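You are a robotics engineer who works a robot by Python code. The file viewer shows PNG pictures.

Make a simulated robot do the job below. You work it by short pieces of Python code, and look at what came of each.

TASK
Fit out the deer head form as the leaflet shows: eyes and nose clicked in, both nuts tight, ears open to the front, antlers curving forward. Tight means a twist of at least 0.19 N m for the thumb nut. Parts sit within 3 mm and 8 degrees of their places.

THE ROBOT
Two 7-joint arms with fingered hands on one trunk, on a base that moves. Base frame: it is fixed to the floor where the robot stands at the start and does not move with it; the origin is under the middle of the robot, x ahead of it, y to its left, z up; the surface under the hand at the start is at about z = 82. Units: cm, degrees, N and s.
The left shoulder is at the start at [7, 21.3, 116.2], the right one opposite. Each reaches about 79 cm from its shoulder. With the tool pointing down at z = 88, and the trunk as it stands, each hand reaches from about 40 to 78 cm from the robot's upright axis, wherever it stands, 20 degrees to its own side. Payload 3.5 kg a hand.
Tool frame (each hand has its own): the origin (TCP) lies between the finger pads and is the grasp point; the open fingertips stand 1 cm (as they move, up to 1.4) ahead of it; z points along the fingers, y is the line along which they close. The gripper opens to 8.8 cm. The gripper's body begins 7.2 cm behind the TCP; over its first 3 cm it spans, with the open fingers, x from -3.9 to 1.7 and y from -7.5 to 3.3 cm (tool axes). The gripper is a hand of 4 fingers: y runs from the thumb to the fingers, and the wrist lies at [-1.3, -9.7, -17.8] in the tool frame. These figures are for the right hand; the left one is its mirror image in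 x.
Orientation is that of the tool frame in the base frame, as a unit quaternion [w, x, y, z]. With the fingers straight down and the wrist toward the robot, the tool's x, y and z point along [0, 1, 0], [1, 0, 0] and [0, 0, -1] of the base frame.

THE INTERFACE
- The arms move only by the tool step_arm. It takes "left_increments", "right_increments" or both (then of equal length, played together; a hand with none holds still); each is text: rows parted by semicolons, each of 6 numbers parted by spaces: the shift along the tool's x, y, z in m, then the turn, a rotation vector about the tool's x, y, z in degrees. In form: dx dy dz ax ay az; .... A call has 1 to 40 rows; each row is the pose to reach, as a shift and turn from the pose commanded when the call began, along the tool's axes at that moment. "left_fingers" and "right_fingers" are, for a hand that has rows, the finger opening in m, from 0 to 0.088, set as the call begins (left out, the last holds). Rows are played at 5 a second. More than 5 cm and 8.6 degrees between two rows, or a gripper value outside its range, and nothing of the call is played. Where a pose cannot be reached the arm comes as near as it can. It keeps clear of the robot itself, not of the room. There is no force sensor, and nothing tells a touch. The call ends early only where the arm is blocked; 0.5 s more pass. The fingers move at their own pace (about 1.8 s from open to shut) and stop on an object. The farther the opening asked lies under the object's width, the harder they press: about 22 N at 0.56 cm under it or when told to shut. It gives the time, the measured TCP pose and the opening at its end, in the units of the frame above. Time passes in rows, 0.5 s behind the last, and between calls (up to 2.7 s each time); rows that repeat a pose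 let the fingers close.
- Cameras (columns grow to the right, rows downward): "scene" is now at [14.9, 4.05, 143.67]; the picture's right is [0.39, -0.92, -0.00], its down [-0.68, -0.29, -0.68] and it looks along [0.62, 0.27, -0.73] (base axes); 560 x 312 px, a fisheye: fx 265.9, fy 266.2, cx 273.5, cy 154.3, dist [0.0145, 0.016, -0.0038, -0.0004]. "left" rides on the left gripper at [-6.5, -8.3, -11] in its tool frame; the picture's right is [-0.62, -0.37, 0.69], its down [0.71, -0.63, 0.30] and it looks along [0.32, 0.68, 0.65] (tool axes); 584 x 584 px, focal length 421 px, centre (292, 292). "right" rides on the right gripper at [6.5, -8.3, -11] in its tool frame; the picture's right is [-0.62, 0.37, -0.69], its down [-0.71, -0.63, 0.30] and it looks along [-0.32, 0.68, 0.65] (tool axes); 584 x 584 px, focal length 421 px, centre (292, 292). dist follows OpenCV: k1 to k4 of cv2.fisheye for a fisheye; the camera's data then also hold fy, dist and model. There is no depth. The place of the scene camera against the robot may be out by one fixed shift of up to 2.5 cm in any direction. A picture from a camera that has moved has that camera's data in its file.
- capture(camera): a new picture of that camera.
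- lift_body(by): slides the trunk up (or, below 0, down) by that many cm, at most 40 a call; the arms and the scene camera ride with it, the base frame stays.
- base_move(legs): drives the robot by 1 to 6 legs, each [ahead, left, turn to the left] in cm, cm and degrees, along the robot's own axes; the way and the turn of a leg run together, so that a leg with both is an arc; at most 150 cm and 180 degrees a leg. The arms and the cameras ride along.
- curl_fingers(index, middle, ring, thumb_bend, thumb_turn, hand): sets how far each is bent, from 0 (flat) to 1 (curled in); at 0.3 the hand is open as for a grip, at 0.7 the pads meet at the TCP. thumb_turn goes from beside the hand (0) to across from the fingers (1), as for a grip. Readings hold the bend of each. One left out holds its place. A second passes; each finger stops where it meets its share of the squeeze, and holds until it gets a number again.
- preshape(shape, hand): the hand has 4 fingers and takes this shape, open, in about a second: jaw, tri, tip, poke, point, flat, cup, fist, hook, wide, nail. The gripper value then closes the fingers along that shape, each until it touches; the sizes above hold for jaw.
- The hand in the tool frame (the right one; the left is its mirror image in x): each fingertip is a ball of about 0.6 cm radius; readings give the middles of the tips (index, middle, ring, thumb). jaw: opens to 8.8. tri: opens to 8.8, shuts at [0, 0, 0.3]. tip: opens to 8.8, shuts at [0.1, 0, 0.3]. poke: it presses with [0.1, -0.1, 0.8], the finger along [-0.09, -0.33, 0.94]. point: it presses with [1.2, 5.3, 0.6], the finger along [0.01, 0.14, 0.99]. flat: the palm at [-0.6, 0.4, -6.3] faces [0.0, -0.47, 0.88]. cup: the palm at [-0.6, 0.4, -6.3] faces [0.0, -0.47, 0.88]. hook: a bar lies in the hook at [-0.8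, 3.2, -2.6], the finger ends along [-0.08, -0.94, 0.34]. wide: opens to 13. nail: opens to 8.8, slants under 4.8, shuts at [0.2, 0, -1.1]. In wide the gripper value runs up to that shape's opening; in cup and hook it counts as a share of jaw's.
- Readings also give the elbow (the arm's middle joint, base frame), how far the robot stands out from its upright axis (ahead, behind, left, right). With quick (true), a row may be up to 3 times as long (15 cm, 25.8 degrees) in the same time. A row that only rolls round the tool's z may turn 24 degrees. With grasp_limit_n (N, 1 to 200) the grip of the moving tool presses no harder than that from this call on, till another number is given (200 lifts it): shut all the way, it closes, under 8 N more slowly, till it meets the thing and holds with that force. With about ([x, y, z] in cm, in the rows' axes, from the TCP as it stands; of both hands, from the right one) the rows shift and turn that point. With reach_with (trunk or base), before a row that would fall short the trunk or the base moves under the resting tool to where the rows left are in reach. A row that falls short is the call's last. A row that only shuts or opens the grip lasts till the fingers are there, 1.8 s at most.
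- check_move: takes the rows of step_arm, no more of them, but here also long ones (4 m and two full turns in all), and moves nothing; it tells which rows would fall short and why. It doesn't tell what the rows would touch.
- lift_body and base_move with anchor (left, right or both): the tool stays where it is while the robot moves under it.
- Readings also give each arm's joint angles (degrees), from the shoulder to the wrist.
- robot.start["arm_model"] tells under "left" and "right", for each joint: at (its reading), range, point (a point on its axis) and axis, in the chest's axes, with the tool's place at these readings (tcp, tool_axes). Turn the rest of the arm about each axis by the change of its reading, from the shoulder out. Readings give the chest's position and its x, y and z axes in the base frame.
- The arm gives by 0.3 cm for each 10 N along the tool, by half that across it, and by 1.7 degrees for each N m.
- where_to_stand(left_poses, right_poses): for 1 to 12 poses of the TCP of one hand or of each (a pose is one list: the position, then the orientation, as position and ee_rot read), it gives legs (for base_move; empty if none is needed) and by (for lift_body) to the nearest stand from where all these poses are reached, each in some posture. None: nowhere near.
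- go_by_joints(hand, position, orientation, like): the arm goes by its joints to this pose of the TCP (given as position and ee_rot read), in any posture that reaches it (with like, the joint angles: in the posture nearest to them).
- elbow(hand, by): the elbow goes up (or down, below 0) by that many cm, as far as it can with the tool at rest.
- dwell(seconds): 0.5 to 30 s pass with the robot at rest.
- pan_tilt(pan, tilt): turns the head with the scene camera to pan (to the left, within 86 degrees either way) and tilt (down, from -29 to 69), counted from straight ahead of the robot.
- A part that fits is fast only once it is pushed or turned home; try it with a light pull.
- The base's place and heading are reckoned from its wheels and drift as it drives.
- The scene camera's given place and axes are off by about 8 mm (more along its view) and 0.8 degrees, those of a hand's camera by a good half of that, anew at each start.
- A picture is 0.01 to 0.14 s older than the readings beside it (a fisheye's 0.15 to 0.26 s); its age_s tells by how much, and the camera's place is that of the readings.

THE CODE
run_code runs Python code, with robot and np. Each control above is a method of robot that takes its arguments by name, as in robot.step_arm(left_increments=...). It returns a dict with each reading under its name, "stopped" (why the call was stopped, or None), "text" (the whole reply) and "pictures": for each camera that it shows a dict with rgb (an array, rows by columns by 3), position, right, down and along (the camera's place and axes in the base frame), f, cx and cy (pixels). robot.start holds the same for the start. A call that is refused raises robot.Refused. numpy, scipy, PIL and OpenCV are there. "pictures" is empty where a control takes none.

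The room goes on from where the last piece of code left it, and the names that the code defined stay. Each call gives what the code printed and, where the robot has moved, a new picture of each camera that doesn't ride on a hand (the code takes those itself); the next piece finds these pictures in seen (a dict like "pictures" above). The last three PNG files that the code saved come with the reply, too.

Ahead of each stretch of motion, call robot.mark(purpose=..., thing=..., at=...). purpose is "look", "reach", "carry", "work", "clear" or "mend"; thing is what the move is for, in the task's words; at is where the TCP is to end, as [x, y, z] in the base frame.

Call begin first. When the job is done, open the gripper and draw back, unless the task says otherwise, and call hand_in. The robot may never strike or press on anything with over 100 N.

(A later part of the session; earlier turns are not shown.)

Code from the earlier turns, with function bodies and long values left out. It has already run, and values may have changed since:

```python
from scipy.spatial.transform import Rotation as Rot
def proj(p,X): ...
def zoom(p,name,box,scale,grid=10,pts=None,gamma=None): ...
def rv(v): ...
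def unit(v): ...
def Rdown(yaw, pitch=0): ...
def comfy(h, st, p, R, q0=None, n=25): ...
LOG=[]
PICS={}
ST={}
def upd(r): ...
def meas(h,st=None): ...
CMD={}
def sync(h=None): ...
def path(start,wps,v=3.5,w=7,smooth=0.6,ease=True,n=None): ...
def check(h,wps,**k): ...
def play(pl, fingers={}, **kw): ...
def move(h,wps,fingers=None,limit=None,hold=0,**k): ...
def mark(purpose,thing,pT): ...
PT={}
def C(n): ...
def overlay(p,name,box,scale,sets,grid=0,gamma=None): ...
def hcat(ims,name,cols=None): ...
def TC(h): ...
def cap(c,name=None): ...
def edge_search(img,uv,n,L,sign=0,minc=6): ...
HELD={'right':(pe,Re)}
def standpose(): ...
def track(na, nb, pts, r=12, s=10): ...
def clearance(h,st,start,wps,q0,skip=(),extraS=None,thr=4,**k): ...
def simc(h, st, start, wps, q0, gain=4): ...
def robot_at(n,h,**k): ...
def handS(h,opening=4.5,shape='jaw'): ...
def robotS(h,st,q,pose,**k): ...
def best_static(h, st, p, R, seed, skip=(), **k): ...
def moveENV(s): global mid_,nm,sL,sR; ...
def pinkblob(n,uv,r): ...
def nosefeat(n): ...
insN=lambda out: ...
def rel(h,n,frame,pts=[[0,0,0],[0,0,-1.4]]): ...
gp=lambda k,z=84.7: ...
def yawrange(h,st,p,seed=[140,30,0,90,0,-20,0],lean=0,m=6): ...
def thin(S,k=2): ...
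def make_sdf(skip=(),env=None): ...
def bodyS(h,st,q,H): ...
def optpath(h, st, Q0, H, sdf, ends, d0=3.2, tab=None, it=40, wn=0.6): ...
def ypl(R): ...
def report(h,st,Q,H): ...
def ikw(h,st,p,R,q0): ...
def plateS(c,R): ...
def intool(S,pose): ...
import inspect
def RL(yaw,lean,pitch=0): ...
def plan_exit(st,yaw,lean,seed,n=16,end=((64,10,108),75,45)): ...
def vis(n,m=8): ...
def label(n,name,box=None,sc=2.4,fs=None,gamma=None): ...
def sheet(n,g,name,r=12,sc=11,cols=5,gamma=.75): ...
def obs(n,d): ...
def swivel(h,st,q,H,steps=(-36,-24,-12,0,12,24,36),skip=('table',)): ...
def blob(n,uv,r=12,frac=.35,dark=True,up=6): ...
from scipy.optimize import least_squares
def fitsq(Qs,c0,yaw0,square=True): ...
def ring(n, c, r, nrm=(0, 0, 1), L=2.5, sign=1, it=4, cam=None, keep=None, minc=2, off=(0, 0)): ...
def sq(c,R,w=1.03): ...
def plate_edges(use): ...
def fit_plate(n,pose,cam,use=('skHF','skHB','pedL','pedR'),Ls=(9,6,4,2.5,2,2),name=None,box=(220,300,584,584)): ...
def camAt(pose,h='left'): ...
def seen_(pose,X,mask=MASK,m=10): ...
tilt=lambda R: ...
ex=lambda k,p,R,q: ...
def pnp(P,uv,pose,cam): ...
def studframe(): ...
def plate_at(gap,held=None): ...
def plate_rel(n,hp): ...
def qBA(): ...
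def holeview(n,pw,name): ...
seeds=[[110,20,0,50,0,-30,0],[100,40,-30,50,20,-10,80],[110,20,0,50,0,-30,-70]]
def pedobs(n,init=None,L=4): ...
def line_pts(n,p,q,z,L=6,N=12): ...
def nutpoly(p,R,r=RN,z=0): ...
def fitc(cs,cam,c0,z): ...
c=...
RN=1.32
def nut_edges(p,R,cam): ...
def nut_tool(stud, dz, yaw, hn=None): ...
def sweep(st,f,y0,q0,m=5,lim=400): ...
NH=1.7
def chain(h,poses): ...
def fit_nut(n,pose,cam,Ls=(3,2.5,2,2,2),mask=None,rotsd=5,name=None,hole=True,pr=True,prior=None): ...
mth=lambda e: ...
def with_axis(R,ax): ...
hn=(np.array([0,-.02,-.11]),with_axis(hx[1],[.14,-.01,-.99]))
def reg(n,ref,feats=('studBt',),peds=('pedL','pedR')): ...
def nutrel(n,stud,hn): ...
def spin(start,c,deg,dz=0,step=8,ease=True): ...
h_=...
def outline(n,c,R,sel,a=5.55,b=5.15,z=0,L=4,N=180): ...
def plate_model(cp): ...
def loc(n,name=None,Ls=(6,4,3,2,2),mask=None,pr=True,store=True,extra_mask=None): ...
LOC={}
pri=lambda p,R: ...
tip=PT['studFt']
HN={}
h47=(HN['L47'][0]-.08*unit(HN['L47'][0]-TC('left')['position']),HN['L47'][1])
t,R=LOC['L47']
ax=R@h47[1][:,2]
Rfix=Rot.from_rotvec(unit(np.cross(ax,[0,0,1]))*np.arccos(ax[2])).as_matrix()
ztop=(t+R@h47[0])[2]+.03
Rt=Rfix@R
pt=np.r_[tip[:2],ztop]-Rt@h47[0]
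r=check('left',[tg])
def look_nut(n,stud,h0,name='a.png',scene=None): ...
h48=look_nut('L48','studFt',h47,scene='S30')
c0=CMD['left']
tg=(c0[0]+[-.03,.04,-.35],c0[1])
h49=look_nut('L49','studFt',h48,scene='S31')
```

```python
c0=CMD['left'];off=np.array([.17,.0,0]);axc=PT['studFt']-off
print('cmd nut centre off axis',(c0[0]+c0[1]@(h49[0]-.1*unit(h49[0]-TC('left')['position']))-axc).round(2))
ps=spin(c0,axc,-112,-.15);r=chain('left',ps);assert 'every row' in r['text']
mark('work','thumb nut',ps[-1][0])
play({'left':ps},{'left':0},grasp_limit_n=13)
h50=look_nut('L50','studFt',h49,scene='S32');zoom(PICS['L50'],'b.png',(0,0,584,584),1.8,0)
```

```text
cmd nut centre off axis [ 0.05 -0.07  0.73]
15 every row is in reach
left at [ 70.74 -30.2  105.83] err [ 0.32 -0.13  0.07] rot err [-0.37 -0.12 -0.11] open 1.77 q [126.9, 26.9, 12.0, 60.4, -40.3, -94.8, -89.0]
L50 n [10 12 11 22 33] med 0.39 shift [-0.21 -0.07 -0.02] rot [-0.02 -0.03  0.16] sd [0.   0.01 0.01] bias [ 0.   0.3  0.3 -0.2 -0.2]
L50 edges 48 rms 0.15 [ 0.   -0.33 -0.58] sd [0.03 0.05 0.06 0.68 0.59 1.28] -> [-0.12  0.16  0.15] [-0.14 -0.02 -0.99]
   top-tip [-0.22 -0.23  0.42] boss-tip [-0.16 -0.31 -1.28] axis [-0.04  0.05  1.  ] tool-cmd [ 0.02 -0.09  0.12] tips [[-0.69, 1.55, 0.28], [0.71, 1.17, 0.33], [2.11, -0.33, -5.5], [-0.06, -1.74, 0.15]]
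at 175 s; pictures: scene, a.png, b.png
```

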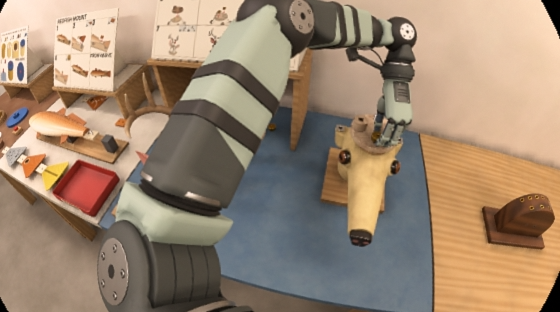

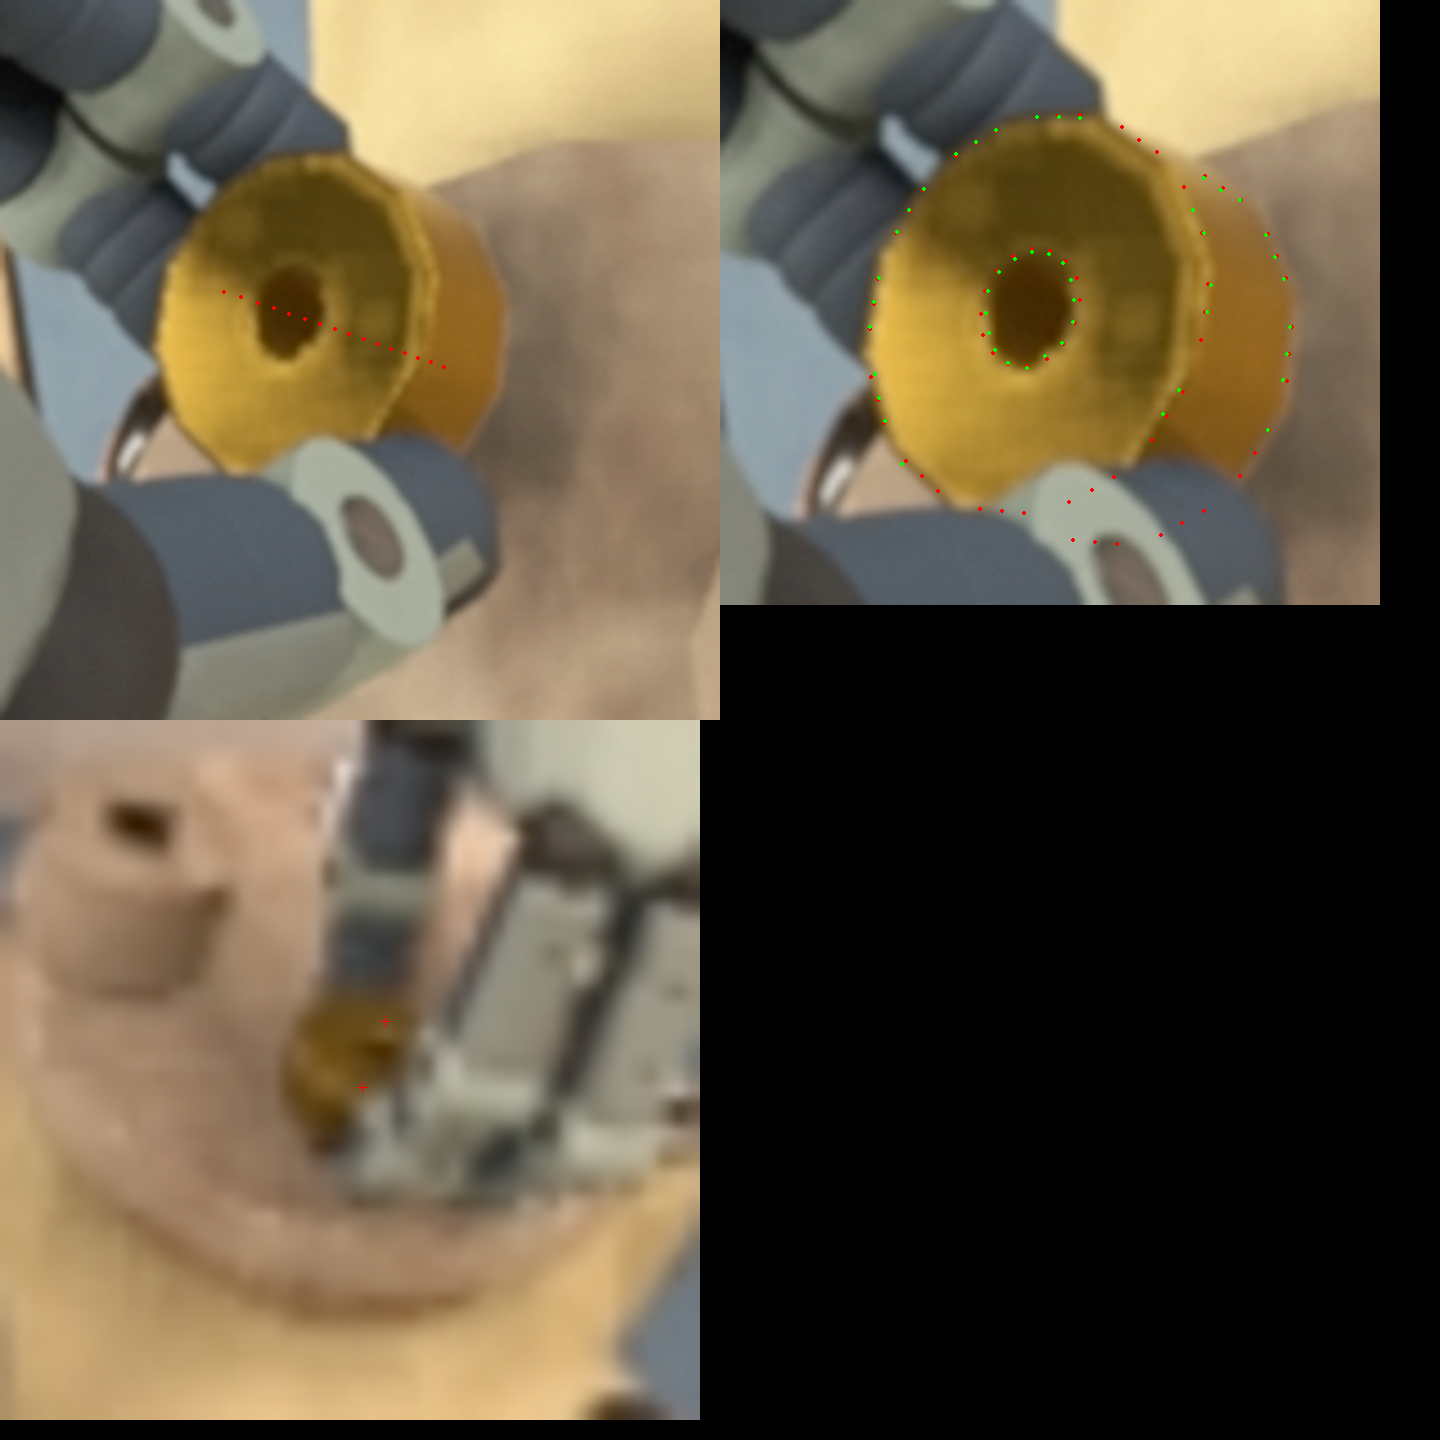

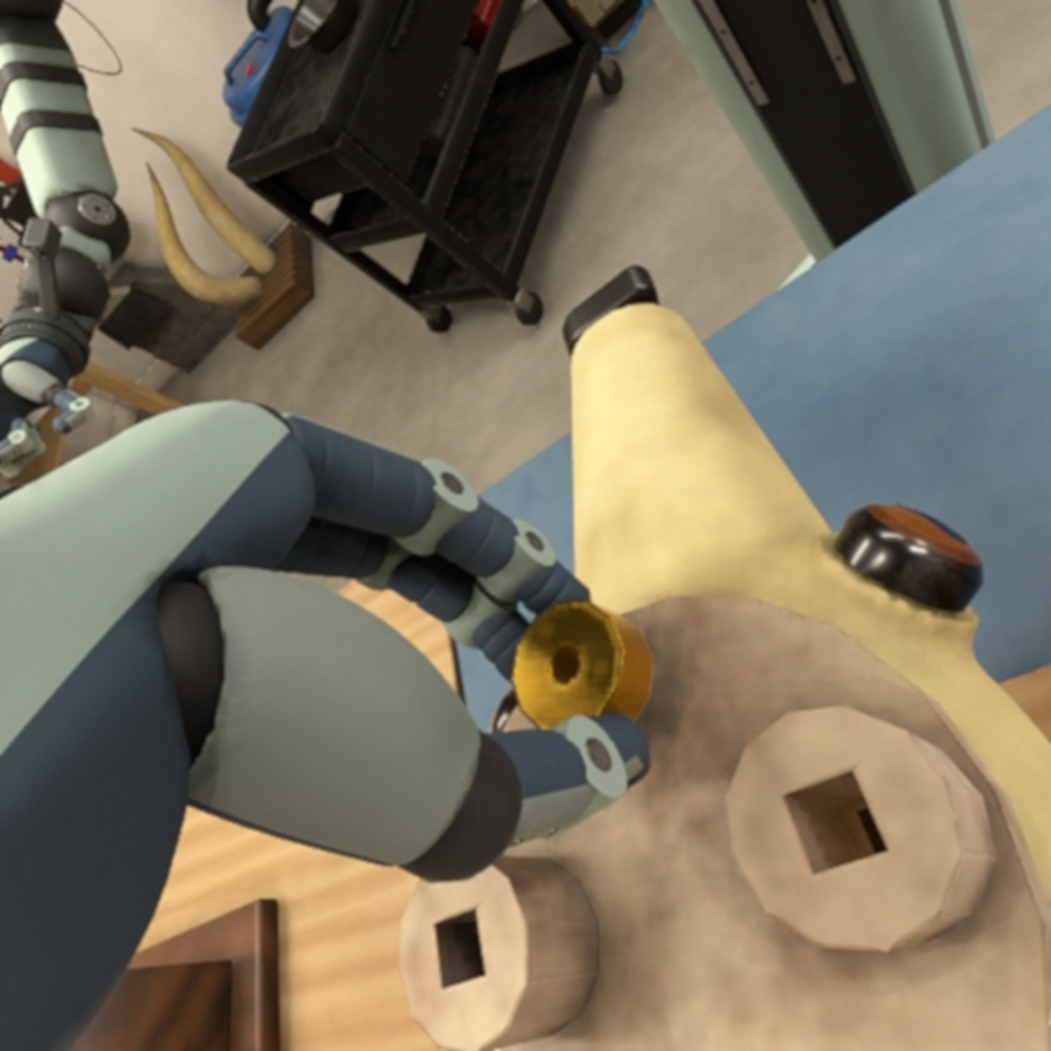

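```python
def rollrows(p,y0,y1,step=22):
    N=int(np.ceil(abs(y1-y0)/step))+1;sp=np.ones(N);sp[0]=.5;sp[-1]=.5;s=np.cumsum(sp)/sp.sum()
    return [(np.array(p,float),Rdown(y0+(y1-y0)*x)) for x in s]
OFF=np.array([.14,-.03,.15]);y0=ypl(CMD['left'][1])[0];print(y0,ypl(CMD['left'][1]))
pS=PT['studFt']-OFF;pu=np.r_[pS[:2],106.6];c0=CMD['left']
ps=[c0,c0,(pu,Rdown(y0))]+rollrows(pu,y0,68)
r=chain('left',ps[2:]);assert 'every row' in r['text']
mark('work','thumb nut',pu)
play({'left':ps},{'left':3.7})
cap('left','L51');loc('L51');c=camAt(LOC['L51']);tip=PT['studFt'];print(LOC['L51'][0]-CMD['left'][0])
overlay(PICS['L51'],'a.png',(250,300,430,480),6,[proj(c,np.array([tip+[0,0,z] for z in np.arange(-1.4,1.7,.2)]))],gamma=.8,grid=10)
```

```text
-162.2717404234999 [-162.27   -2.45    5.11]
13 left hand would fall short: row 11, 12, 13 (row 11: joint 5, 7 at its end (1 is at the shoulder); short by 0.1 cm and 51.0 degrees; another posture of the arm reaches the last pose; with reach_with the robot looks for a place from which the rows are in reach)
Traceback (most recent call last):
  File "code165", line 8, in <module>
    r=chain('left',ps[2:]);assert 'every row' in r['text']
                                  ^^^^^^^^^^^^^^^^^^^^^^^^
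AssertionError
at 175 s; pictures: scene
```

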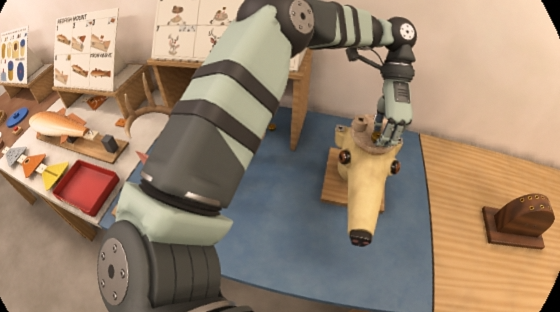

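```python
qL=np.array(ST['left_joint angles']);stC=standpose()
wp=[(pu,Rdown(y)) for y in np.arange(y0,70,15)]
o=simc('left',stC,CMD['left'],wp,qL)
for (p,R),(q,e) in list(zip(path(CMD['left'],wp),o))[::3]: print(round(ypl(R)[0]),q.round(),round(e,2))
for step in (8,15,22):
    for y1 in (20,45,68): 
        ps=[(pu,Rdown(y0))]+rollrows(pu,y0,y1,step);print(step,y1,end=' ');chain('left',ps)
print(ST["left joints allow a turn about the tool's z of"] if "left joints allow a turn about the tool's z of" in LOG[-1] else '')
```

```text
-162 [127.  28.  12.  62. -41. -94. -89.] 0.0
-144 [136.  30.   4.  72. -40. -78. -82.] 0.0
-124 [145.  29.  -5.  84. -34. -62. -74.] 0.0
-103 [152.  26. -10.  95. -27. -45. -65.] 0.0
-82 [158.  22. -13. 105. -21. -30. -52.] 0.0
-62 [162.  16. -13. 113. -14. -17. -35.] 0.0
-41 [163.   7. -12. 118.  -6.  -9. -13.] 0.0
-20 [163.  -2.  -8. 119.   4.  -8.  12.] 0.0
0 [160.  -6.  -1. 116.  19. -15.  33.] 0.01
21 [156.  -7.   6. 109.  34. -26.  48.] 0.01
42 [149.  -8.  10.  99.  49. -40.  58.] 0.01
61 [141. -10.   9.  87.  61. -53.  62.] 0.0
8 20 25 left hand would fall short: row 25 (row 25: joint 5, 7 at its end (1 is at the shoulder); short by 0.2 cm and 68.0 degrees; another posture of the arm reaches the last pose; with reach_with the robot looks for a place from which the rows are in reach)
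8 45 28 left hand would fall short: row 25, 26, 27, 28 (row 25: joint 5, 7 at its end (1 is at the shoulder); short by 0.2 cm and 63.0 degrees; another posture of the arm reaches the last pose; with reach_with the robot looks for a place from which the rows are in reach)
8 68 31 left hand would fall short: row 25, 26, 27, 28, 29, 30, 31 (row 25: joint 5, 7 at its end (1 is at the shoulder); short by 0.1 cm and 64.0 degrees; another posture of the arm reaches the last pose; with reach_with the robot looks for a place from which the rows are in reach)
15 20 15 left hand would fall short: row 15 (row 15: joint 5, 7 at its end (1 is at the shoulder); short by 0.2 cm and 68.0 degrees; another posture of the arm reaches the last pose; with reach_with the robot looks for a place from which the rows are in reach)
15 45 16 left hand would fall short: row 14, 15, 16 (row 14: joint 5, 7 at its end (1 is at the shoulder); short by 0.1 cm and 66.0 degrees; another posture of the arm reaches the last pose; with reach_with the robot looks for a place from which the rows are in reach)
15 68 18 left hand would fall short: row 15, 16, 17, 18 (row 15: joint 5, 7 at its end (1 is at the shoulder); short by 0.1 cm and 57.0 degrees; another posture of the arm reaches the last pose; with reach_with the robot looks for a place from which the rows are in reach)
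22 20 11 left hand would fall short: row 11 (row 11: joint 5, 7 at its end (1 is at the shoulder); short by 0.1 cm and 69.0 degrees; another posture of the arm reaches the last pose; with reach_with the robot looks for a place from which the rows are in reach)
22 45 12 left hand would fall short: row 11, 12 (row 11: joint 5, 7 at its end (1 is at the shoulder); short by 0.1 cm and 53.0 degrees; another posture of the arm reaches the last pose; with reach_with the robot looks for a place from which the rows are in reach)
22 68 13 left hand would fall short: row 11, 12, 13 (row 11: joint 5, 7 at its end (1 is at the shoulder); short by 0.1 cm and 51.0 degrees; another posture of the arm reaches the last pose; with reach_with the robot looks for a place from which the rows are in reach)
[110.0, -200.0]
at 175 s; pictures: scene
```

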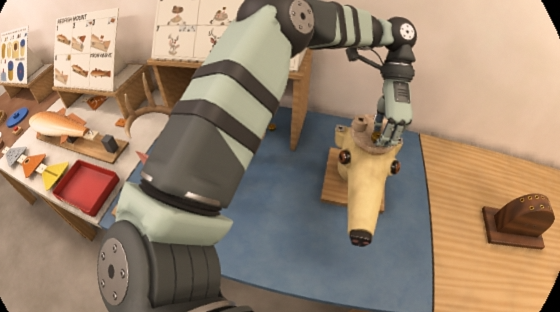

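```python
def rows(start,poses):
    p0,R0_=start;o=[];prev=np.zeros(3)
    for p,R in poses:
        v=Rot.from_matrix(R0_.T@R).as_rotvec(degrees=True);a=np.linalg.norm(v)
        if a>1e-6: v=min((v/a*(a+k*360) for k in (0,-1,1)),key=lambda c:np.linalg.norm(c-prev))
        prev=v;o.append(' '.join(f'{x:.5f}' for x in np.r_[R0_.T@(p-p0)/100,v]))
    return '; '.join(o)
for y1 in (68,100,140): 
    ps=[(pu,Rdown(y0))]+rollrows(pu,y0,y1,22);print(y1,end=' ');chain('left',ps)
chain('left',[(pu,Rdown(y0))]+rollrows(pu,y0,-280,10))
```

```text
68 13 every row is in reach
100 14 every row is in reach
140 16 every row is in reach
14 left hand would fall short: row 14 (row 14: joint 5, 7 at its end (1 is at the shoulder); short by 0.1 cm and 8.0 degrees; another posture of the arm reaches the last pose; with reach_with the robot looks for a place from which the rows are in reach)
at 175 s; pictures: scene
```

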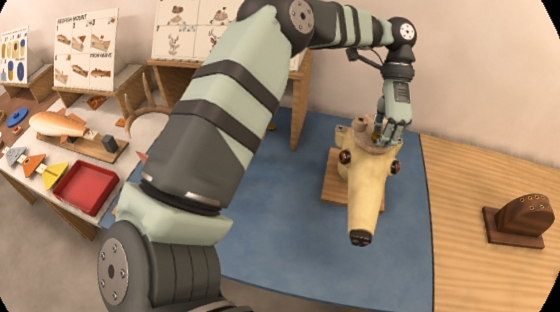

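```python
c0=CMD['left'];mark('work','thumb nut',pu)
play({'left':[c0,c0,(pu,Rdown(y0))]},{'left':3.7})
def nutview(n,stud,name='a.png'):
    cap('left',n);loc(n);c=camAt(LOC[n]);tip=PT[stud];print('tool-cmd',(LOC[n][0]-CMD['left'][0]).round(2));u,v=proj(c,tip)
    return overlay(PICS[n],name,(u-70,v-65,u+70,v+65),7,[proj(c,np.array([tip+[0,0,z] for z in np.arange(-1.4,1.7,.2)])),[[u,v]]],gamma=.8,grid=10)
nutview('L51','studFt')
```

```text
left at [ 70.28 -29.88 106.81] err [-0.04 -0.06  0.21] rot err [-0.08 -0.08  0.1 ] open 3.7 q [128.9, 30.1, 12.7, 62.7, -42.1, -93.1, -89.7]
L51 n [10 12 10 19 35] med 0.38 shift [-0.11  0.03 -0.07] rot [ 0.05 -0.    0.08] sd [0.   0.01 0.01] bias [ 0.1  0.5  0.2  0.  -0.1]
tool-cmd [-0.06  0.04  0.22]
at 177 s; pictures: scene, a.png
```

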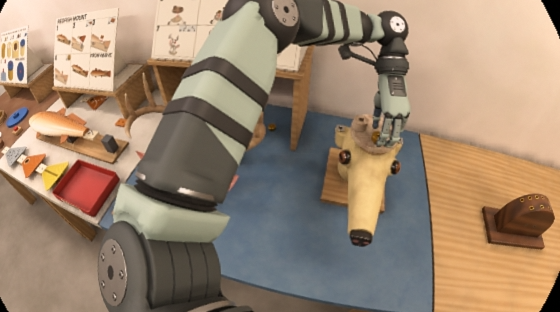

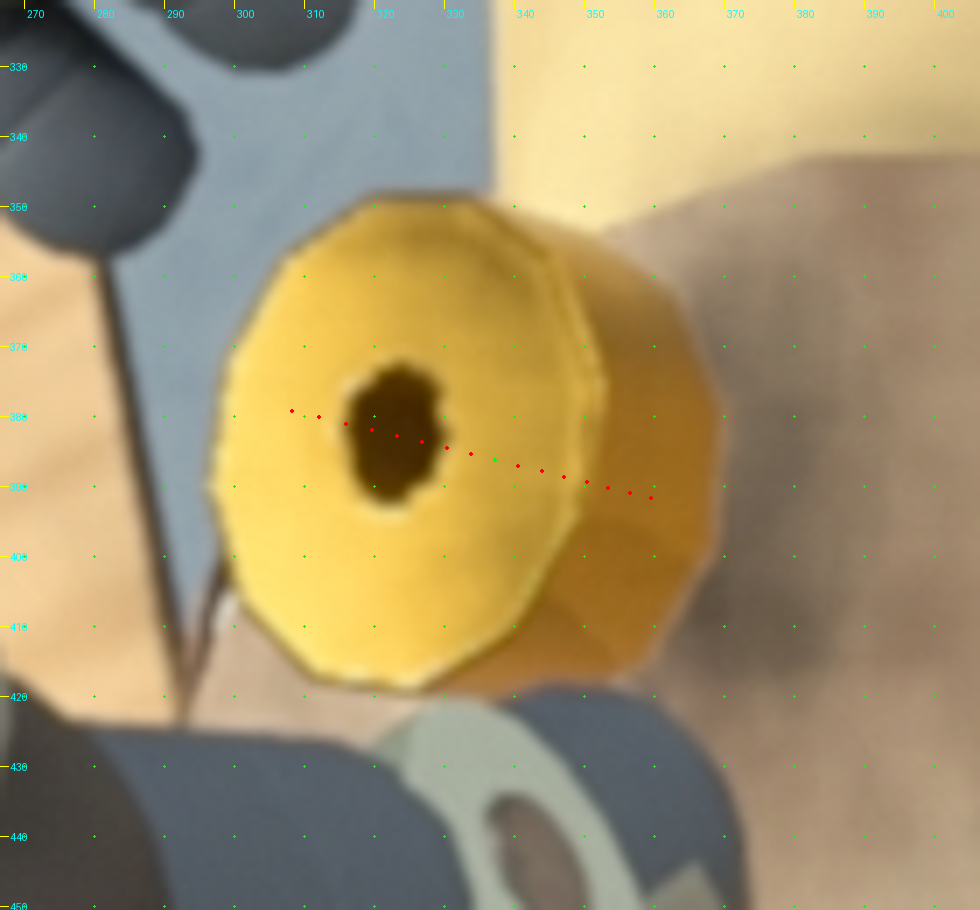

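```python
def nut_on(n,stud,z0=.8,mask=None,show=None):
    cam=camAt(LOC[n]);tip=PT[stud];a=PICS[n]['rgb'].astype(float);best=None;mask=mask or (lambda e:e[:,1]>416)
    for sp0 in (0,10,20):
        x=np.array([z0,sp0,0,0,0,0.])
        for L in (5,3,2,2):
            pose=lambda x:(tip+[x[2],x[3],x[0]],rv([0,0,x[1]]));p,R=pose(x);P,T,K=nut_edges(p,R,cam)
            uv=proj(cam,P@R.T+p);t=proj(cam,(P+.01*T)@R.T+p)-uv;nn=np.c_[t[:,1],-t[:,0]];nn/=np.linalg.norm(nn,axis=1)[:,None];nn*=np.sign(((uv-proj(cam,p))*nn).sum(1))[:,None]
            e,ok=edge_search(a,uv,nn,L,0,3);ok&=~mask(e)&(K!=1)
            s=least_squares(lambda x:np.r_[((((proj(cam,P@pose(x)[1].T+pose(x)[0])-e)*nn).sum(1)+x[4]+x[5]*(K==2))/.35)[ok],x[2:4]/.012,x[4:]/.5],x,loss='cauchy',f_scale=2.5);x=s.x
        if best is None or s.cost<best.cost: best=s;eb=e[ok]
    x=best.x;print(n,'nut top above tip %.3f'%x[0],'spin %.1f'%(x[1]%30),x[2:].round(2),'cost %.1f'%best.cost)
    p,R=pose(x);u,v=proj(cam,p);nut_on.im=overlay(PICS[n],show,(u-50,v-55,u+70,v+55),6,[proj(cam,nutpoly(p,R,RN)),eb],gamma=.8);return x[0]
z51=nut_on('L51','studFt')
qL=np.array(ST['left_joint angles']);Y1=125
pu=CMD['left'][0].copy();pg=np.r_[pS[:2],PT['studFt'][2]+z51-.27-OFF[2]]
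wp=[(pu,Rdown(y)) for y in np.arange(y0,Y1+1,15)]+[(pg,Rdown(y)) for y in np.arange(Y1,-250,-15)]
o=clearance('left',stC,CMD['left'],wp,qL,opening=3.7,skip=('table','plate'),thr=8)
back=rollrows(pu,y0,Y1)+[(pg,Rdown(Y1))];fw=rollrows(pg,Y1,Y1-360)
r=chain('left',back+fw[1::2]);assert 'every row' in r['text']
play({'left':back})
nutview('L52','studFt');z52=nut_on('L52','studFt',mask=lambda e:e[:,1]>412)
```

```text
L51 nut top above tip 0.784 spin 19.3 [-0.01  0.01 -0.44 -0.37] cost 7.5
clearance {('hand', 'form'): (1.8, 84), ('wrist', 'leaflet'): (7.8, 3), ('fore', 'leaflet'): (7.7, 3)} of 94 ik err 0.01
25 every row is in reach
left at [ 70.2  -29.91 105.8 ] err [-0.12 -0.1   0.11] rot err [ 0.27 -0.31 -0.19] open 3.7 q [121.2, -14.8, -23.2, 58.1, 45.9, -107.4, 106.6]
L52 n [20  0  0 25 40] med 0.37 shift [-0.02  0.06 -0.  ] rot [-0.07 -0.22  0.03] sd [0.   0.   0.01] bias [ 0.3 -0.   0.  -0.4 -0.1]
tool-cmd [-0.02  0.03  0.16]
L52 nut top above tip 0.765 spin 18.8 [-0.   -0.   -0.28 -0.32] cost 12.6
at 181 s; pictures: scene, a.png
```

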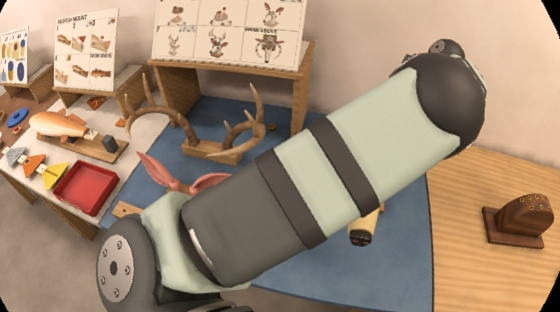

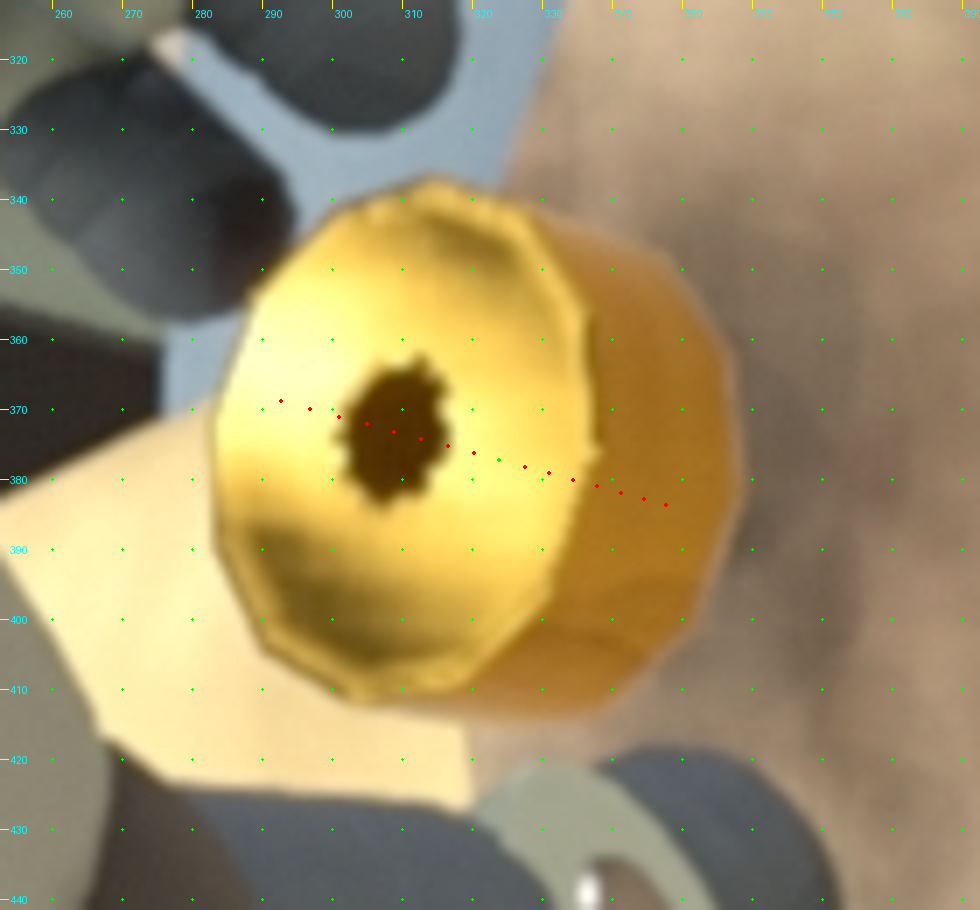

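```python
OFF=np.array([.05,.02,.16]);pg=np.r_[(PT['studFt']-OFF)[:2],PT['studFt'][2]+z52-.33-OFF[2]]
g0=(pg,Rdown(Y1));mark('work','thumb nut',pg)
play({'left':[g0]},{'left':0},grasp_limit_n=11);print(ST['left_fingertips'])
cap('left','L53')
play({'left':rollrows(pg,Y1,Y1-360,20)});print(ST['left_fingertips'])
nutview('L54','studFt');z54=nut_on('L54','studFt',z0=.6,mask=mth);loc('L53');nut_on('L53','studFt',mask=mth)
for n in ('L53','L54'): HN[n]=fit_nut(n,(LOC[n][1].T@(PT['studFt']+[0,0,z52 if n=='L53' else z54]-LOC[n][0]),LOC[n][1].T@rv([0,0,19])),TC('left'),mask=mth,rotsd=20,prior=pri)
```

```text
left at [ 70.53 -29.91 105.78] err [ 0.11 -0.05  0.18] rot err [ 0.14 -0.21 -0.19] open 2.55 q [120.9, -14.7, -23.3, 57.6, 45.6, -107.6, 106.7]
[[-0.78, 1.68, 0.36], [0.77, 1.93, 0.36], [2.07, -0.58, -4.71], [-0.07, -1.97, 0.27]]
left at [ 70.49 -29.78 105.67] err [0.08 0.08 0.07] rot err [-0.25  0.2   0.22] open 1.81 q [124.0, 9.7, -0.1, 54.4, -52.6, -113.0, -146.1]
[[-0.84, 1.34, 0.37], [0.77, 1.52, 0.32], [2.1, -0.32, -5.53], [0.0, -1.69, 0.12]]
L54 n [21  0  0 23 40] med 0.38 shift [-0.03 -0.03  0.02] rot [-0.03 -0.12  0.01] sd [0.   0.   0.01] bias [ 0.3  0.   0.  -0.2 -0.1]
tool-cmd [0.05 0.11 0.12]
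L54 nut top above tip 0.696 spin 22.3 [-0.   -0.02 -0.28  0.  ] cost 6.3
L53 n [18  2  1 23 40] med 0.37 shift [-0.1   0.04 -0.02] rot [-0.01 -0.16  0.03] sd [0.   0.   0.01] bias [ 0.3  0.1 -0.  -0.4 -0.1]
L53 nut top above tip 0.796 spin 19.7 [-0.   -0.01 -0.49  0.39] cost 6.3
L53 edges 51 rms 0.23 [-0.14  0.45 -0.37] sd [0.02 0.03 0.04 0.38 0.48 1.24] -> [ 0.08  0.01 -0.25] [ 0.03  0.05 -1.  ]
L54 edges 49 rms 0.18 [-0.68  0.35 -0.43] sd [0.02 0.03 0.04 0.43 0.6  1.17] -> [ 0.14  0.   -0.21] [ 0.01  0.04 -1.  ]
at 186 s; pictures: scene, a.png
```

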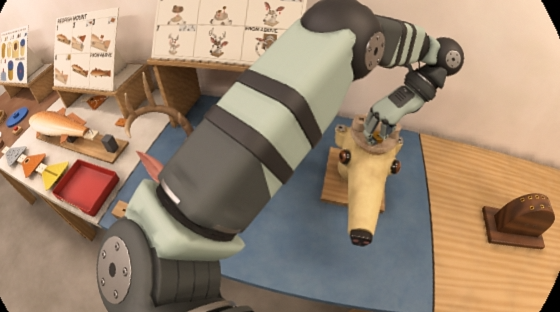

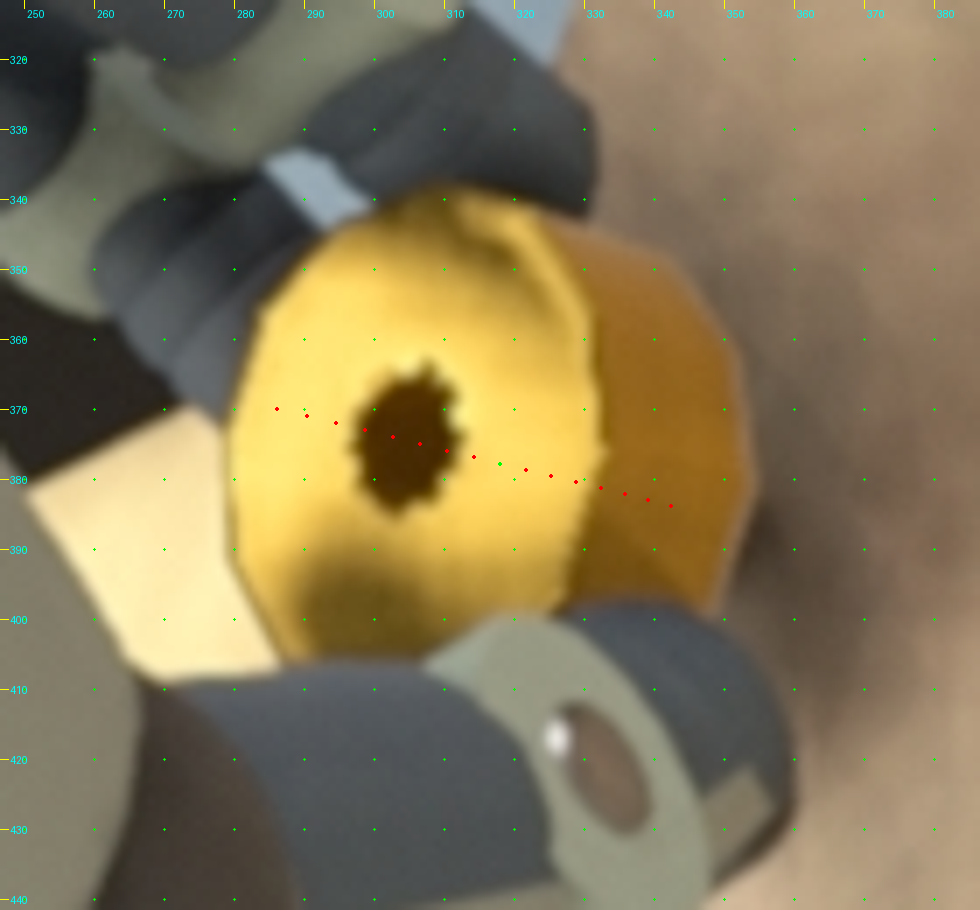

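```python
def yawof(R): return np.degrees(np.arctan2(R[1,1],R[0,1]))
def swing(stud,y0,y1,ztop,opening=3.6):
    c0=CMD['left'];pg=np.r_[(PT[stud]-OFF)[:2],PT[stud][2]+ztop-.33-OFF[2]];pu=np.r_[pg[:2],max(pg[2]+.6,106.3)]
    play({'left':[c0,(pu,Rdown(y0))]+rollrows(pu,y0,y1,23)+[(pg,Rdown(y1))]},{'left':opening})
def turn(y0,y1,limit=None,step=21):
    p=CMD['left'][0];rr=rollrows(p,y0,y1,step)
    if limit: play({'left':[CMD['left']]+rr},{'left':0},grasp_limit_n=limit)
    else: play({'left':rr})
NL=[54]
def gauge(stud,z0,mask=mth):
    NL[0]+=1;n='L%d'%NL[0];cap('left',n);loc(n,pr=False);z=nut_on(n,stud,z0=z0,mask=mask);t,R=LOC[n]
    print('   tool-cmd',(t-CMD['left'][0]).round(2),'rot err',Rot.from_matrix(R@CMD['left'][1].T).as_rotvec(degrees=True).round(2),'tips',ST['left_fingertips'][:2],ST['left_fingertips'][3],'t',ST['time']);return z
YA,YB=135,-245;ycur=Y1-360;z=z54
r=chain('left',rollrows(CMD['left'][0],ycur,YA,30)+rollrows(CMD['left'][0],YA,YB,30)[:-2]);assert 'every row' in r['text']
ims=[]
for i in range(2):
    swing('studFt',ycur,YA,z-.04);turn(YA,YB,11);ycur=YB
    z=gauge('studFt',z-.1);ims.append(nut_on.im)
    if ST.get('stopped'): break
hcat(ims,'a.png')
```

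```text
26 every row is in reach
left at [ 70.52 -29.96 105.71] err [ 0.1  -0.1   0.22] rot err [-0.09 -0.14 -0.01] open 3.63 q [119.5, -11.5, -22.8, 54.1, 45.1, -112.4, 115.6]
left at [ 70.48 -29.85 105.56] err [0.06 0.02 0.07] rot err [ -0.35   0.22 -23.07] open 1.86 q [132.3, -18.3, -13.3, 74.8, 38.7, -82.4, 93.0]
L55 nut top above tip 0.674 spin 14.7 [-0.   -0.   -0.35 -0.09] cost 3.7
   tool-cmd [0.06 0.01 0.14] rot err [ -0.46   0.11 -23.17] tips [[-0.73, 1.62, 0.32], [0.69, 1.44, 0.29]] [-0.16, -1.62, 0.36] t 194.2
left at [ 70.71 -29.77 106.53] err [0.3  0.1  1.06] rot err [ 0.07  0.27 78.95] open 3.46 q [124.4, 22.3, 28.9, 50.4, 83.5, -90.1, 172.7]
left at [ 70.55 -29.94 106.81] err [ 0.13 -0.08  1.34] rot err [  0.11   0.12 -17.9 ] open 1.51 q [133.7, -18.4, -23.8, 74.6, -3.5, -87.7, 128.8]
L56 nut top above tip 0.618 spin 20.2 [-0.   -0.   -0.41 -0.48] cost 7.0
   tool-cmd [0.15 0.04 1.32] rot err [ -0.01  -0.11 -17.92] tips [[-0.74, 1.17, 0.28], [0.8, 1.46, 0.37]] [0.05, -1.11, 0.23] t 201.0
at 201 s; pictures: scene, a.png
```

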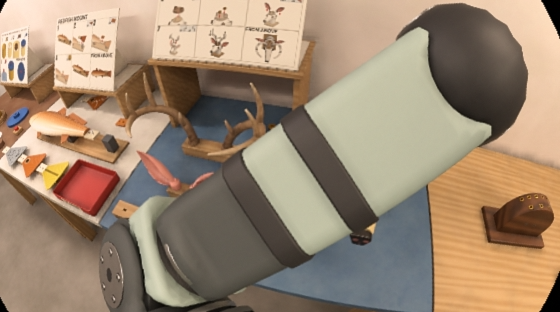

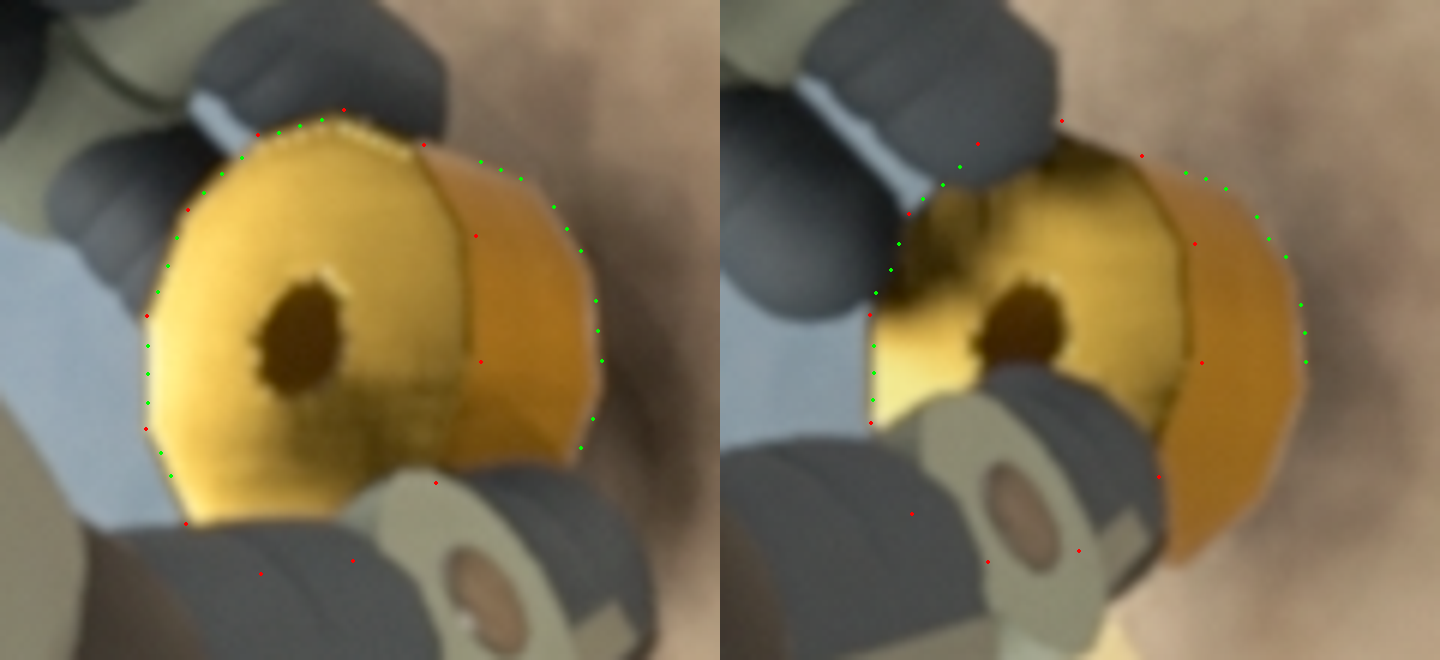

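```python
for L in LOG[-5:]:
    print('\n'.join(l for l in L['text'].split('\n') if not l.startswith(('right','trunk','robot x','stands','chest','head','left_bend','left_shape','left_elbow'))));print('---')
print(CMD['left'][0],yawof(CMD['left'][1]),meas('left')[0],yawof(meas('left')[1]))
```

```text
time: 186.2
left_position: [76.5, -1.87, 105.67]
left_ee_rot: [-0.002, -0.475, 0.88, -0.002]
left_opening: 1.81
left_fingertips: [[-0.84, 1.34, 0.37], [0.77, 1.52, 0.32], [2.1, -0.32, -5.53], [0.0, -1.69, 0.12]]
left_joint angles: [124.0, 9.7, -0.1, 54.4, -52.6, -113.0, -146.1]
left joints allow a turn about the tool's z of: [30.0, -330.0]
---
time: 192.1
left_position: [76.59, -2.03, 105.71]
left_ee_rot: [0.001, -0.548, 0.836, -0.001]
left_opening: 3.63
left_fingertips: [[-0.72, 2.42, 0.33], [0.78, 2.39, 0.24], [2.1, -0.59, -4.62], [-0.05, -2.47, 0.26]]
left_joint angles: [119.5, -11.5, -22.8, 54.1, 45.1, -112.4, 115.6]
left joints allow a turn about the tool's z of: [40.0, -70.0]
---
time: 194.2
left_position: [76.51, -1.94, 105.56]
left_ee_rot: [-0.002, -0.203, 0.979, -0.003]
left_opening: 1.86
left_fingertips: [[-0.73, 1.62, 0.32], [0.69, 1.44, 0.29], [2.17, -0.44, -5.44], [-0.16, -1.62, 0.36]]
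left_joint angles: [132.3, -18.3, -13.3, 74.8, 38.7, -82.4, 93.0]
left hand out of reach, approached as far as the arm can: row 4 (row 4: the arm would meet the robot's body; short by 0.0 cm and 7.0 degrees)
left joints allow a turn about the tool's z of: [0.0, -110.0]
---
time: 198.1
left_position: [76.7, -1.78, 106.53]
left_ee_rot: [0.002, 0.955, -0.297, -0.001]
left_opening: 3.46
left_fingertips: [[-0.69, 2.37, 0.28], [0.7, 2.38, 0.31], [2.02, -0.6, -4.68], [0.02, -2.4, 0.36]]
left_joint angles: [124.4, 22.3, 28.9, 50.4, 83.5, -90.1, 172.7]
left hand out of reach, approached as far as the arm can: row 9 (row 9: joint 5, 7 at its end (1 is at the shoulder); short by 0.2 cm and 23.0 degrees)
left joints allow a turn about the tool's z of: [110.0, 0.0]
---
time: 201.0
left_position: [76.61, -2.0, 106.81]
left_ee_rot: [-0.001, -0.247, 0.969, 0.001]
left_opening: 1.51
left_fingertips: [[-0.74, 1.17, 0.28], [0.8, 1.46, 0.37], [2.18, -0.41, -5.17], [0.05, -1.11, 0.23]]
left_joint angles: [133.7, -18.4, -23.8, 74.6, -3.5, -87.7, 128.8]
left hand out of reach, approached as far as the arm can: row 8 (row 8: the arm would meet the robot's body; short by 0.0 cm and 13.0 degrees)
left joints allow a turn about the tool's z of: [0.0, -110.0]
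---
[ 70.41 -29.86 105.47] 114.99999999999997 [ 70.55 -29.94 106.81] 97.1004542863498
at 201 s; pictures: none, as the robot has not moved
```

```python
src=inspect.getsource(play).replace("if r.get('stopped'):\n            print(r['text'][:600])","if r.get('stopped') or 'out of reach' in r['text']:\n            print('SHORT:',r.get('stopped'),[l for l in r['text'].split('\\n') if 'out of reach' in l])").replace("            return r\n    for h in pl: show(h)","            raise RuntimeError('move ended short')\n    for h in pl: show(h)")
exec(src);print(src[-420:])
stC=standpose();qL=np.array(ST['left_joint angles'])
for z in (116,120,123,126):
    st=(*stC[:3],z);row=[]
    for yaw,lean in ((-8,18),(0,18),(-8,24),(0,24),(-15,24)):
        R=RL(yaw,lean);p=np.array([PT['nut1'][0],PT['nut1'][1],83.3])-.3*R[:,2]
        b=best_static('left',st,p,R,seeds[0],skip=('table',),opening=4)
        row.append('%d/%d:%s'%(yaw,lean,'-' if b is None else '%.1f%s/%d(J3 %d)'%(b[1][0],b[1][1][0][0]+b[1][1][1][:4],b[1][2],b[1][3][2])))
    print(z,' '.join(row))
    for s_ in ('studFt','studBt'):
        f=lambda y:(PT[s_]+[0,0,.3],Rdown(y));o=sweep(st,f,-30,[140,10,0,90,0,-20,0],m=3)
        qs=simc('left',st,f(-30),[f(y) for y in range(-15,min(o[1][0],136),15)],comfy('left',st,*f(-30),q0=[140,10,0,90,0,-20,0],n=10)[1])
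        print('    ',s_,o[0][0],o[1][0],'min J2',round(min(q[1] for q,e in qs)))
```

```text
[h+'_fingers']=float(fingers[h])/100
        r=upd(robot.step_arm(**a))
        for h,x in pl.items(): CMD[h]=x[i:i+step][-1]
        if r.get('stopped') or 'out of reach' in r['text']:
            print('SHORT:',r.get('stopped'),[l for l in r['text'].split('\n') if 'out of reach' in l])
            for h in pl: show(h); sync(h)
            raise RuntimeError('move ended short')
    for h in pl: show(h)
    return r

116 -8/18:2.3wshel/54(J3 -7) 0/18:2.6wshel/55(J3 -10) -8/24:2.9hantR/48(J3 2) 0/24:2.9wantR/45(J3 -23) -15/24:2.8hantR/36(J3 15)
     studFt -184 131 min J2 -19
     studBt -149 103 min J2 -14
120 -8/18:2.3wshel/45(J3 3) 0/18:2.6wshel/55(J3 8) -8/24:2.9hantR/37(J3 15) 0/24:2.8wshel/43(J3 -16) -15/24:2.8hantR/26(J3 42)
     studFt -254 201 min J2 -16
     studBt -156 110 min J2 -12
123 -8/18:2.4wshel/39(J3 22) 0/18:2.6wshel/48(J3 15) -8/24:2.9hantR/21(J3 30) 0/24:2.8wantR/37(J3 1) -15/24:2.6wshel/15(J3 80)
     studFt -254 194 min J2 -14
     studBt -156 117 min J2 -11
126 -8/18:2.7wshel/18(J3 26) 0/18:2.7wshel/39(J3 22) -8/24:2.7fantR/16(J3 87) 0/24:2.6wantR/19(J3 13) -15/24:-
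     studFt -254 194 min J2 -12
     studBt -156 117 min J2 -10
at 201 s; pictures: none, as the robot has not moved
```

```python
sync('left');mark('mend','thumb nut',CMD['left'][0])
play({'left':[CMD['left']]},{'left':3.7})
r=upd(robot.lift_body(by=6,anchor='left'));sync();print([l for l in r['text'].split('\n') if 'left' in l and 'finger' not in l],standpose())
z=gauge('studFt',.62,mask=lambda e:e[:,1]>412);nut_on.im.save('a.png')
ycur=yawof(CMD['left'][1]);p=CMD['left'][0];print(ycur,p)
for y1 in (135,170): chain('left',rollrows(p,ycur,y1,22))
chain('left',rollrows(p,ycur,-250,20))
```

```text
left at [ 70.57 -29.88 106.5 ] err [ 0.02  0.06 -0.31] rot err [-0.01 -0.11 -0.  ] open 3.7 q [133.6, -18.5, -23.7, 74.8, -3.3, -87.5, 128.9]
['left_position: [76.63, -1.83, 106.5]', 'left_ee_rot: [-0.001, -0.247, 0.969, 0.001]', 'left_opening: 3.69', 'left_shape: tri', 'left_bend: [0.53, 0.53, 0.95, 0.53, 1.0]', 'left_joint angles: [128.3, -18.0, -21.0, 77.4, -0.2, -80.0, 130.4]', 'left_elbow: [53.46, -9.46, 137.77]', 'trunk travel left (down, up): [-78.4, 5.6]'] (np.float64(14.166657539802726), np.float64(-19.369902275178124), np.float64(-39.173949065799775), np.float64(122.12))
L57 nut top above tip 0.627 spin 21.4 [ 0.    0.   -0.49 -0.13] cost 7.2
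   tool-cmd [ 0.   -0.06 -0.02] rot err [-0.08 -0.18  0.03] tips [[-0.73, 2.37, 0.28], [0.85, 2.46, 0.31]] [-0.05, -2.5, 0.35] t 203.9
97.1004542863498 [ 70.63 -29.79 106.5 ]
3 every row is in reach
5 every row is in reach
19 every row is in reach
at 204 s; pictures: scene, a.png
```

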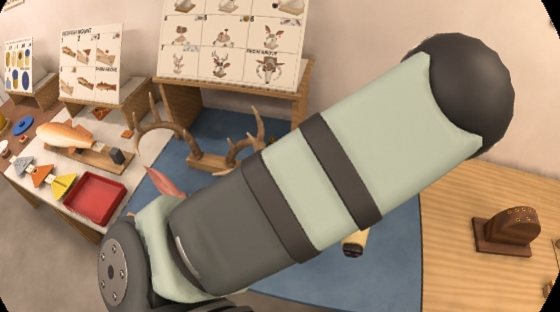

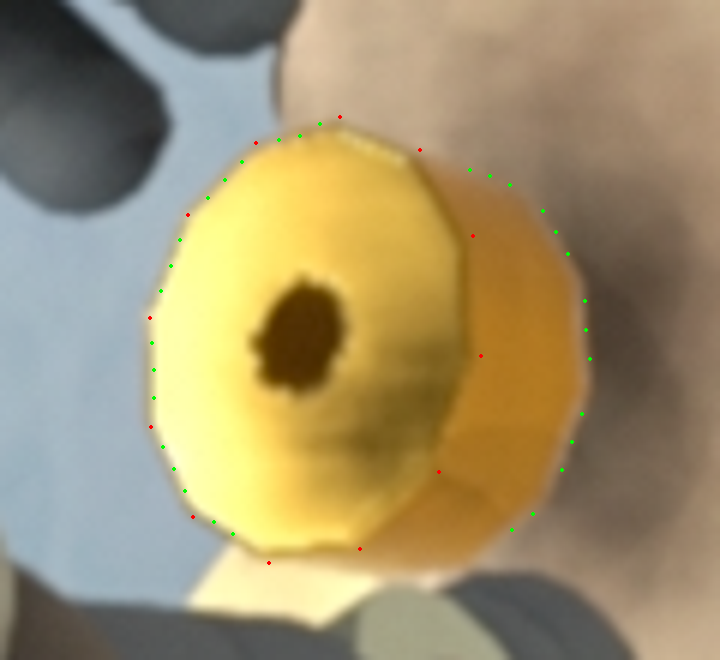

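```python
OFF=np.array([-.01,-.04,-.01])
def ok_(h,ps):
    r=robot.check_move(**{h+'_increments':rows(CMD[h],ps)})
    if 'every row' not in r['text']: print(r['text'][:400]);raise RuntimeError('not in reach')
def grip_p(stud,ztop): return np.r_[(PT[stud]-OFF)[:2],PT[stud][2]+ztop-.33-OFF[2]]
def swing(stud,y0,y1,ztop,opening=3.6,then=None):
    c0=CMD['left'];pg=grip_p(stud,ztop);pu=np.r_[pg[:2],max(pg[2]+.6,106.45-OFF[2])]
    ps=[c0,(pu,Rdown(y0))]+rollrows(pu,y0,y1,23)+[(pg,Rdown(y1))];ok_('left',ps[1:]+(rollrows(pg,y1,then,21)[:41-len(ps)] if then is not None else []))
    play({'left':ps},{'left':opening})
def turn(y0,y1,limit=None,step=21):
    p=CMD['left'][0];rr=rollrows(p,y0,y1,step);ok_('left',rr)
    if limit: play({'left':[CMD['left']]+rr},{'left':0},grasp_limit_n=limit)
    else: play({'left':rr})
pg=grip_p('studFt',z-.04);mark('work','thumb nut',pg)
play({'left':[(pg,Rdown(ycur))]})
turn(ycur,-245,11);ycur=-245
z=gauge('studFt',z-.1);nut_on.im.save('a.png')
pu=CMD['left'][0]+[0,0,.8]
for ya in (135,115,95,75):
    print(ya,end=' ');chain('left',[(pu,Rdown(ycur))]+rollrows(pu,ycur,ya,23)+rollrows(pu,ya,-245,21))
```

```text
left at [ 70.44 -30.06 105.5 ] err [-0.04 -0.25 -0.09] rot err [-0.14 -0.21  0.  ] open 3.69 q [127.8, -17.9, -20.3, 78.1, 0.2, -78.6, 130.9]
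left at [ 70.59 -29.84 105.54] err [ 0.11 -0.03 -0.05] rot err [-0.13  0.34 -0.6 ] open 1.8 q [116.7, 3.6, -12.5, 53.0, -70.7, -102.5, -144.4]
L58 nut top above tip 0.541 spin 12.1 [-0.01 -0.01 -0.48  0.05] cost 7.4
   tool-cmd [ 0.01 -0.03  0.01] rot err [-0.19  0.14 -0.43] tips [[-0.81, 1.42, 0.44], [0.71, 1.5, 0.3]] [0.05, -1.65, 0.27] t 211.0
135 39 every row is in reach
115 37 left hand would fall short: row 20, 21, 22, 23, 24, 25, 26, 27, 28, 29 (row 20: joint 5, 7 at its end (1 is at the shoulder); short by 0.2 cm and 6.0 degrees; another posture of the arm reaches the last pose; with reach_with the robot looks for a place from which the rows are in reach)
95 35 every row is in reach
75 33 every row is in reach
at 211 s; pictures: scene, a.png
```

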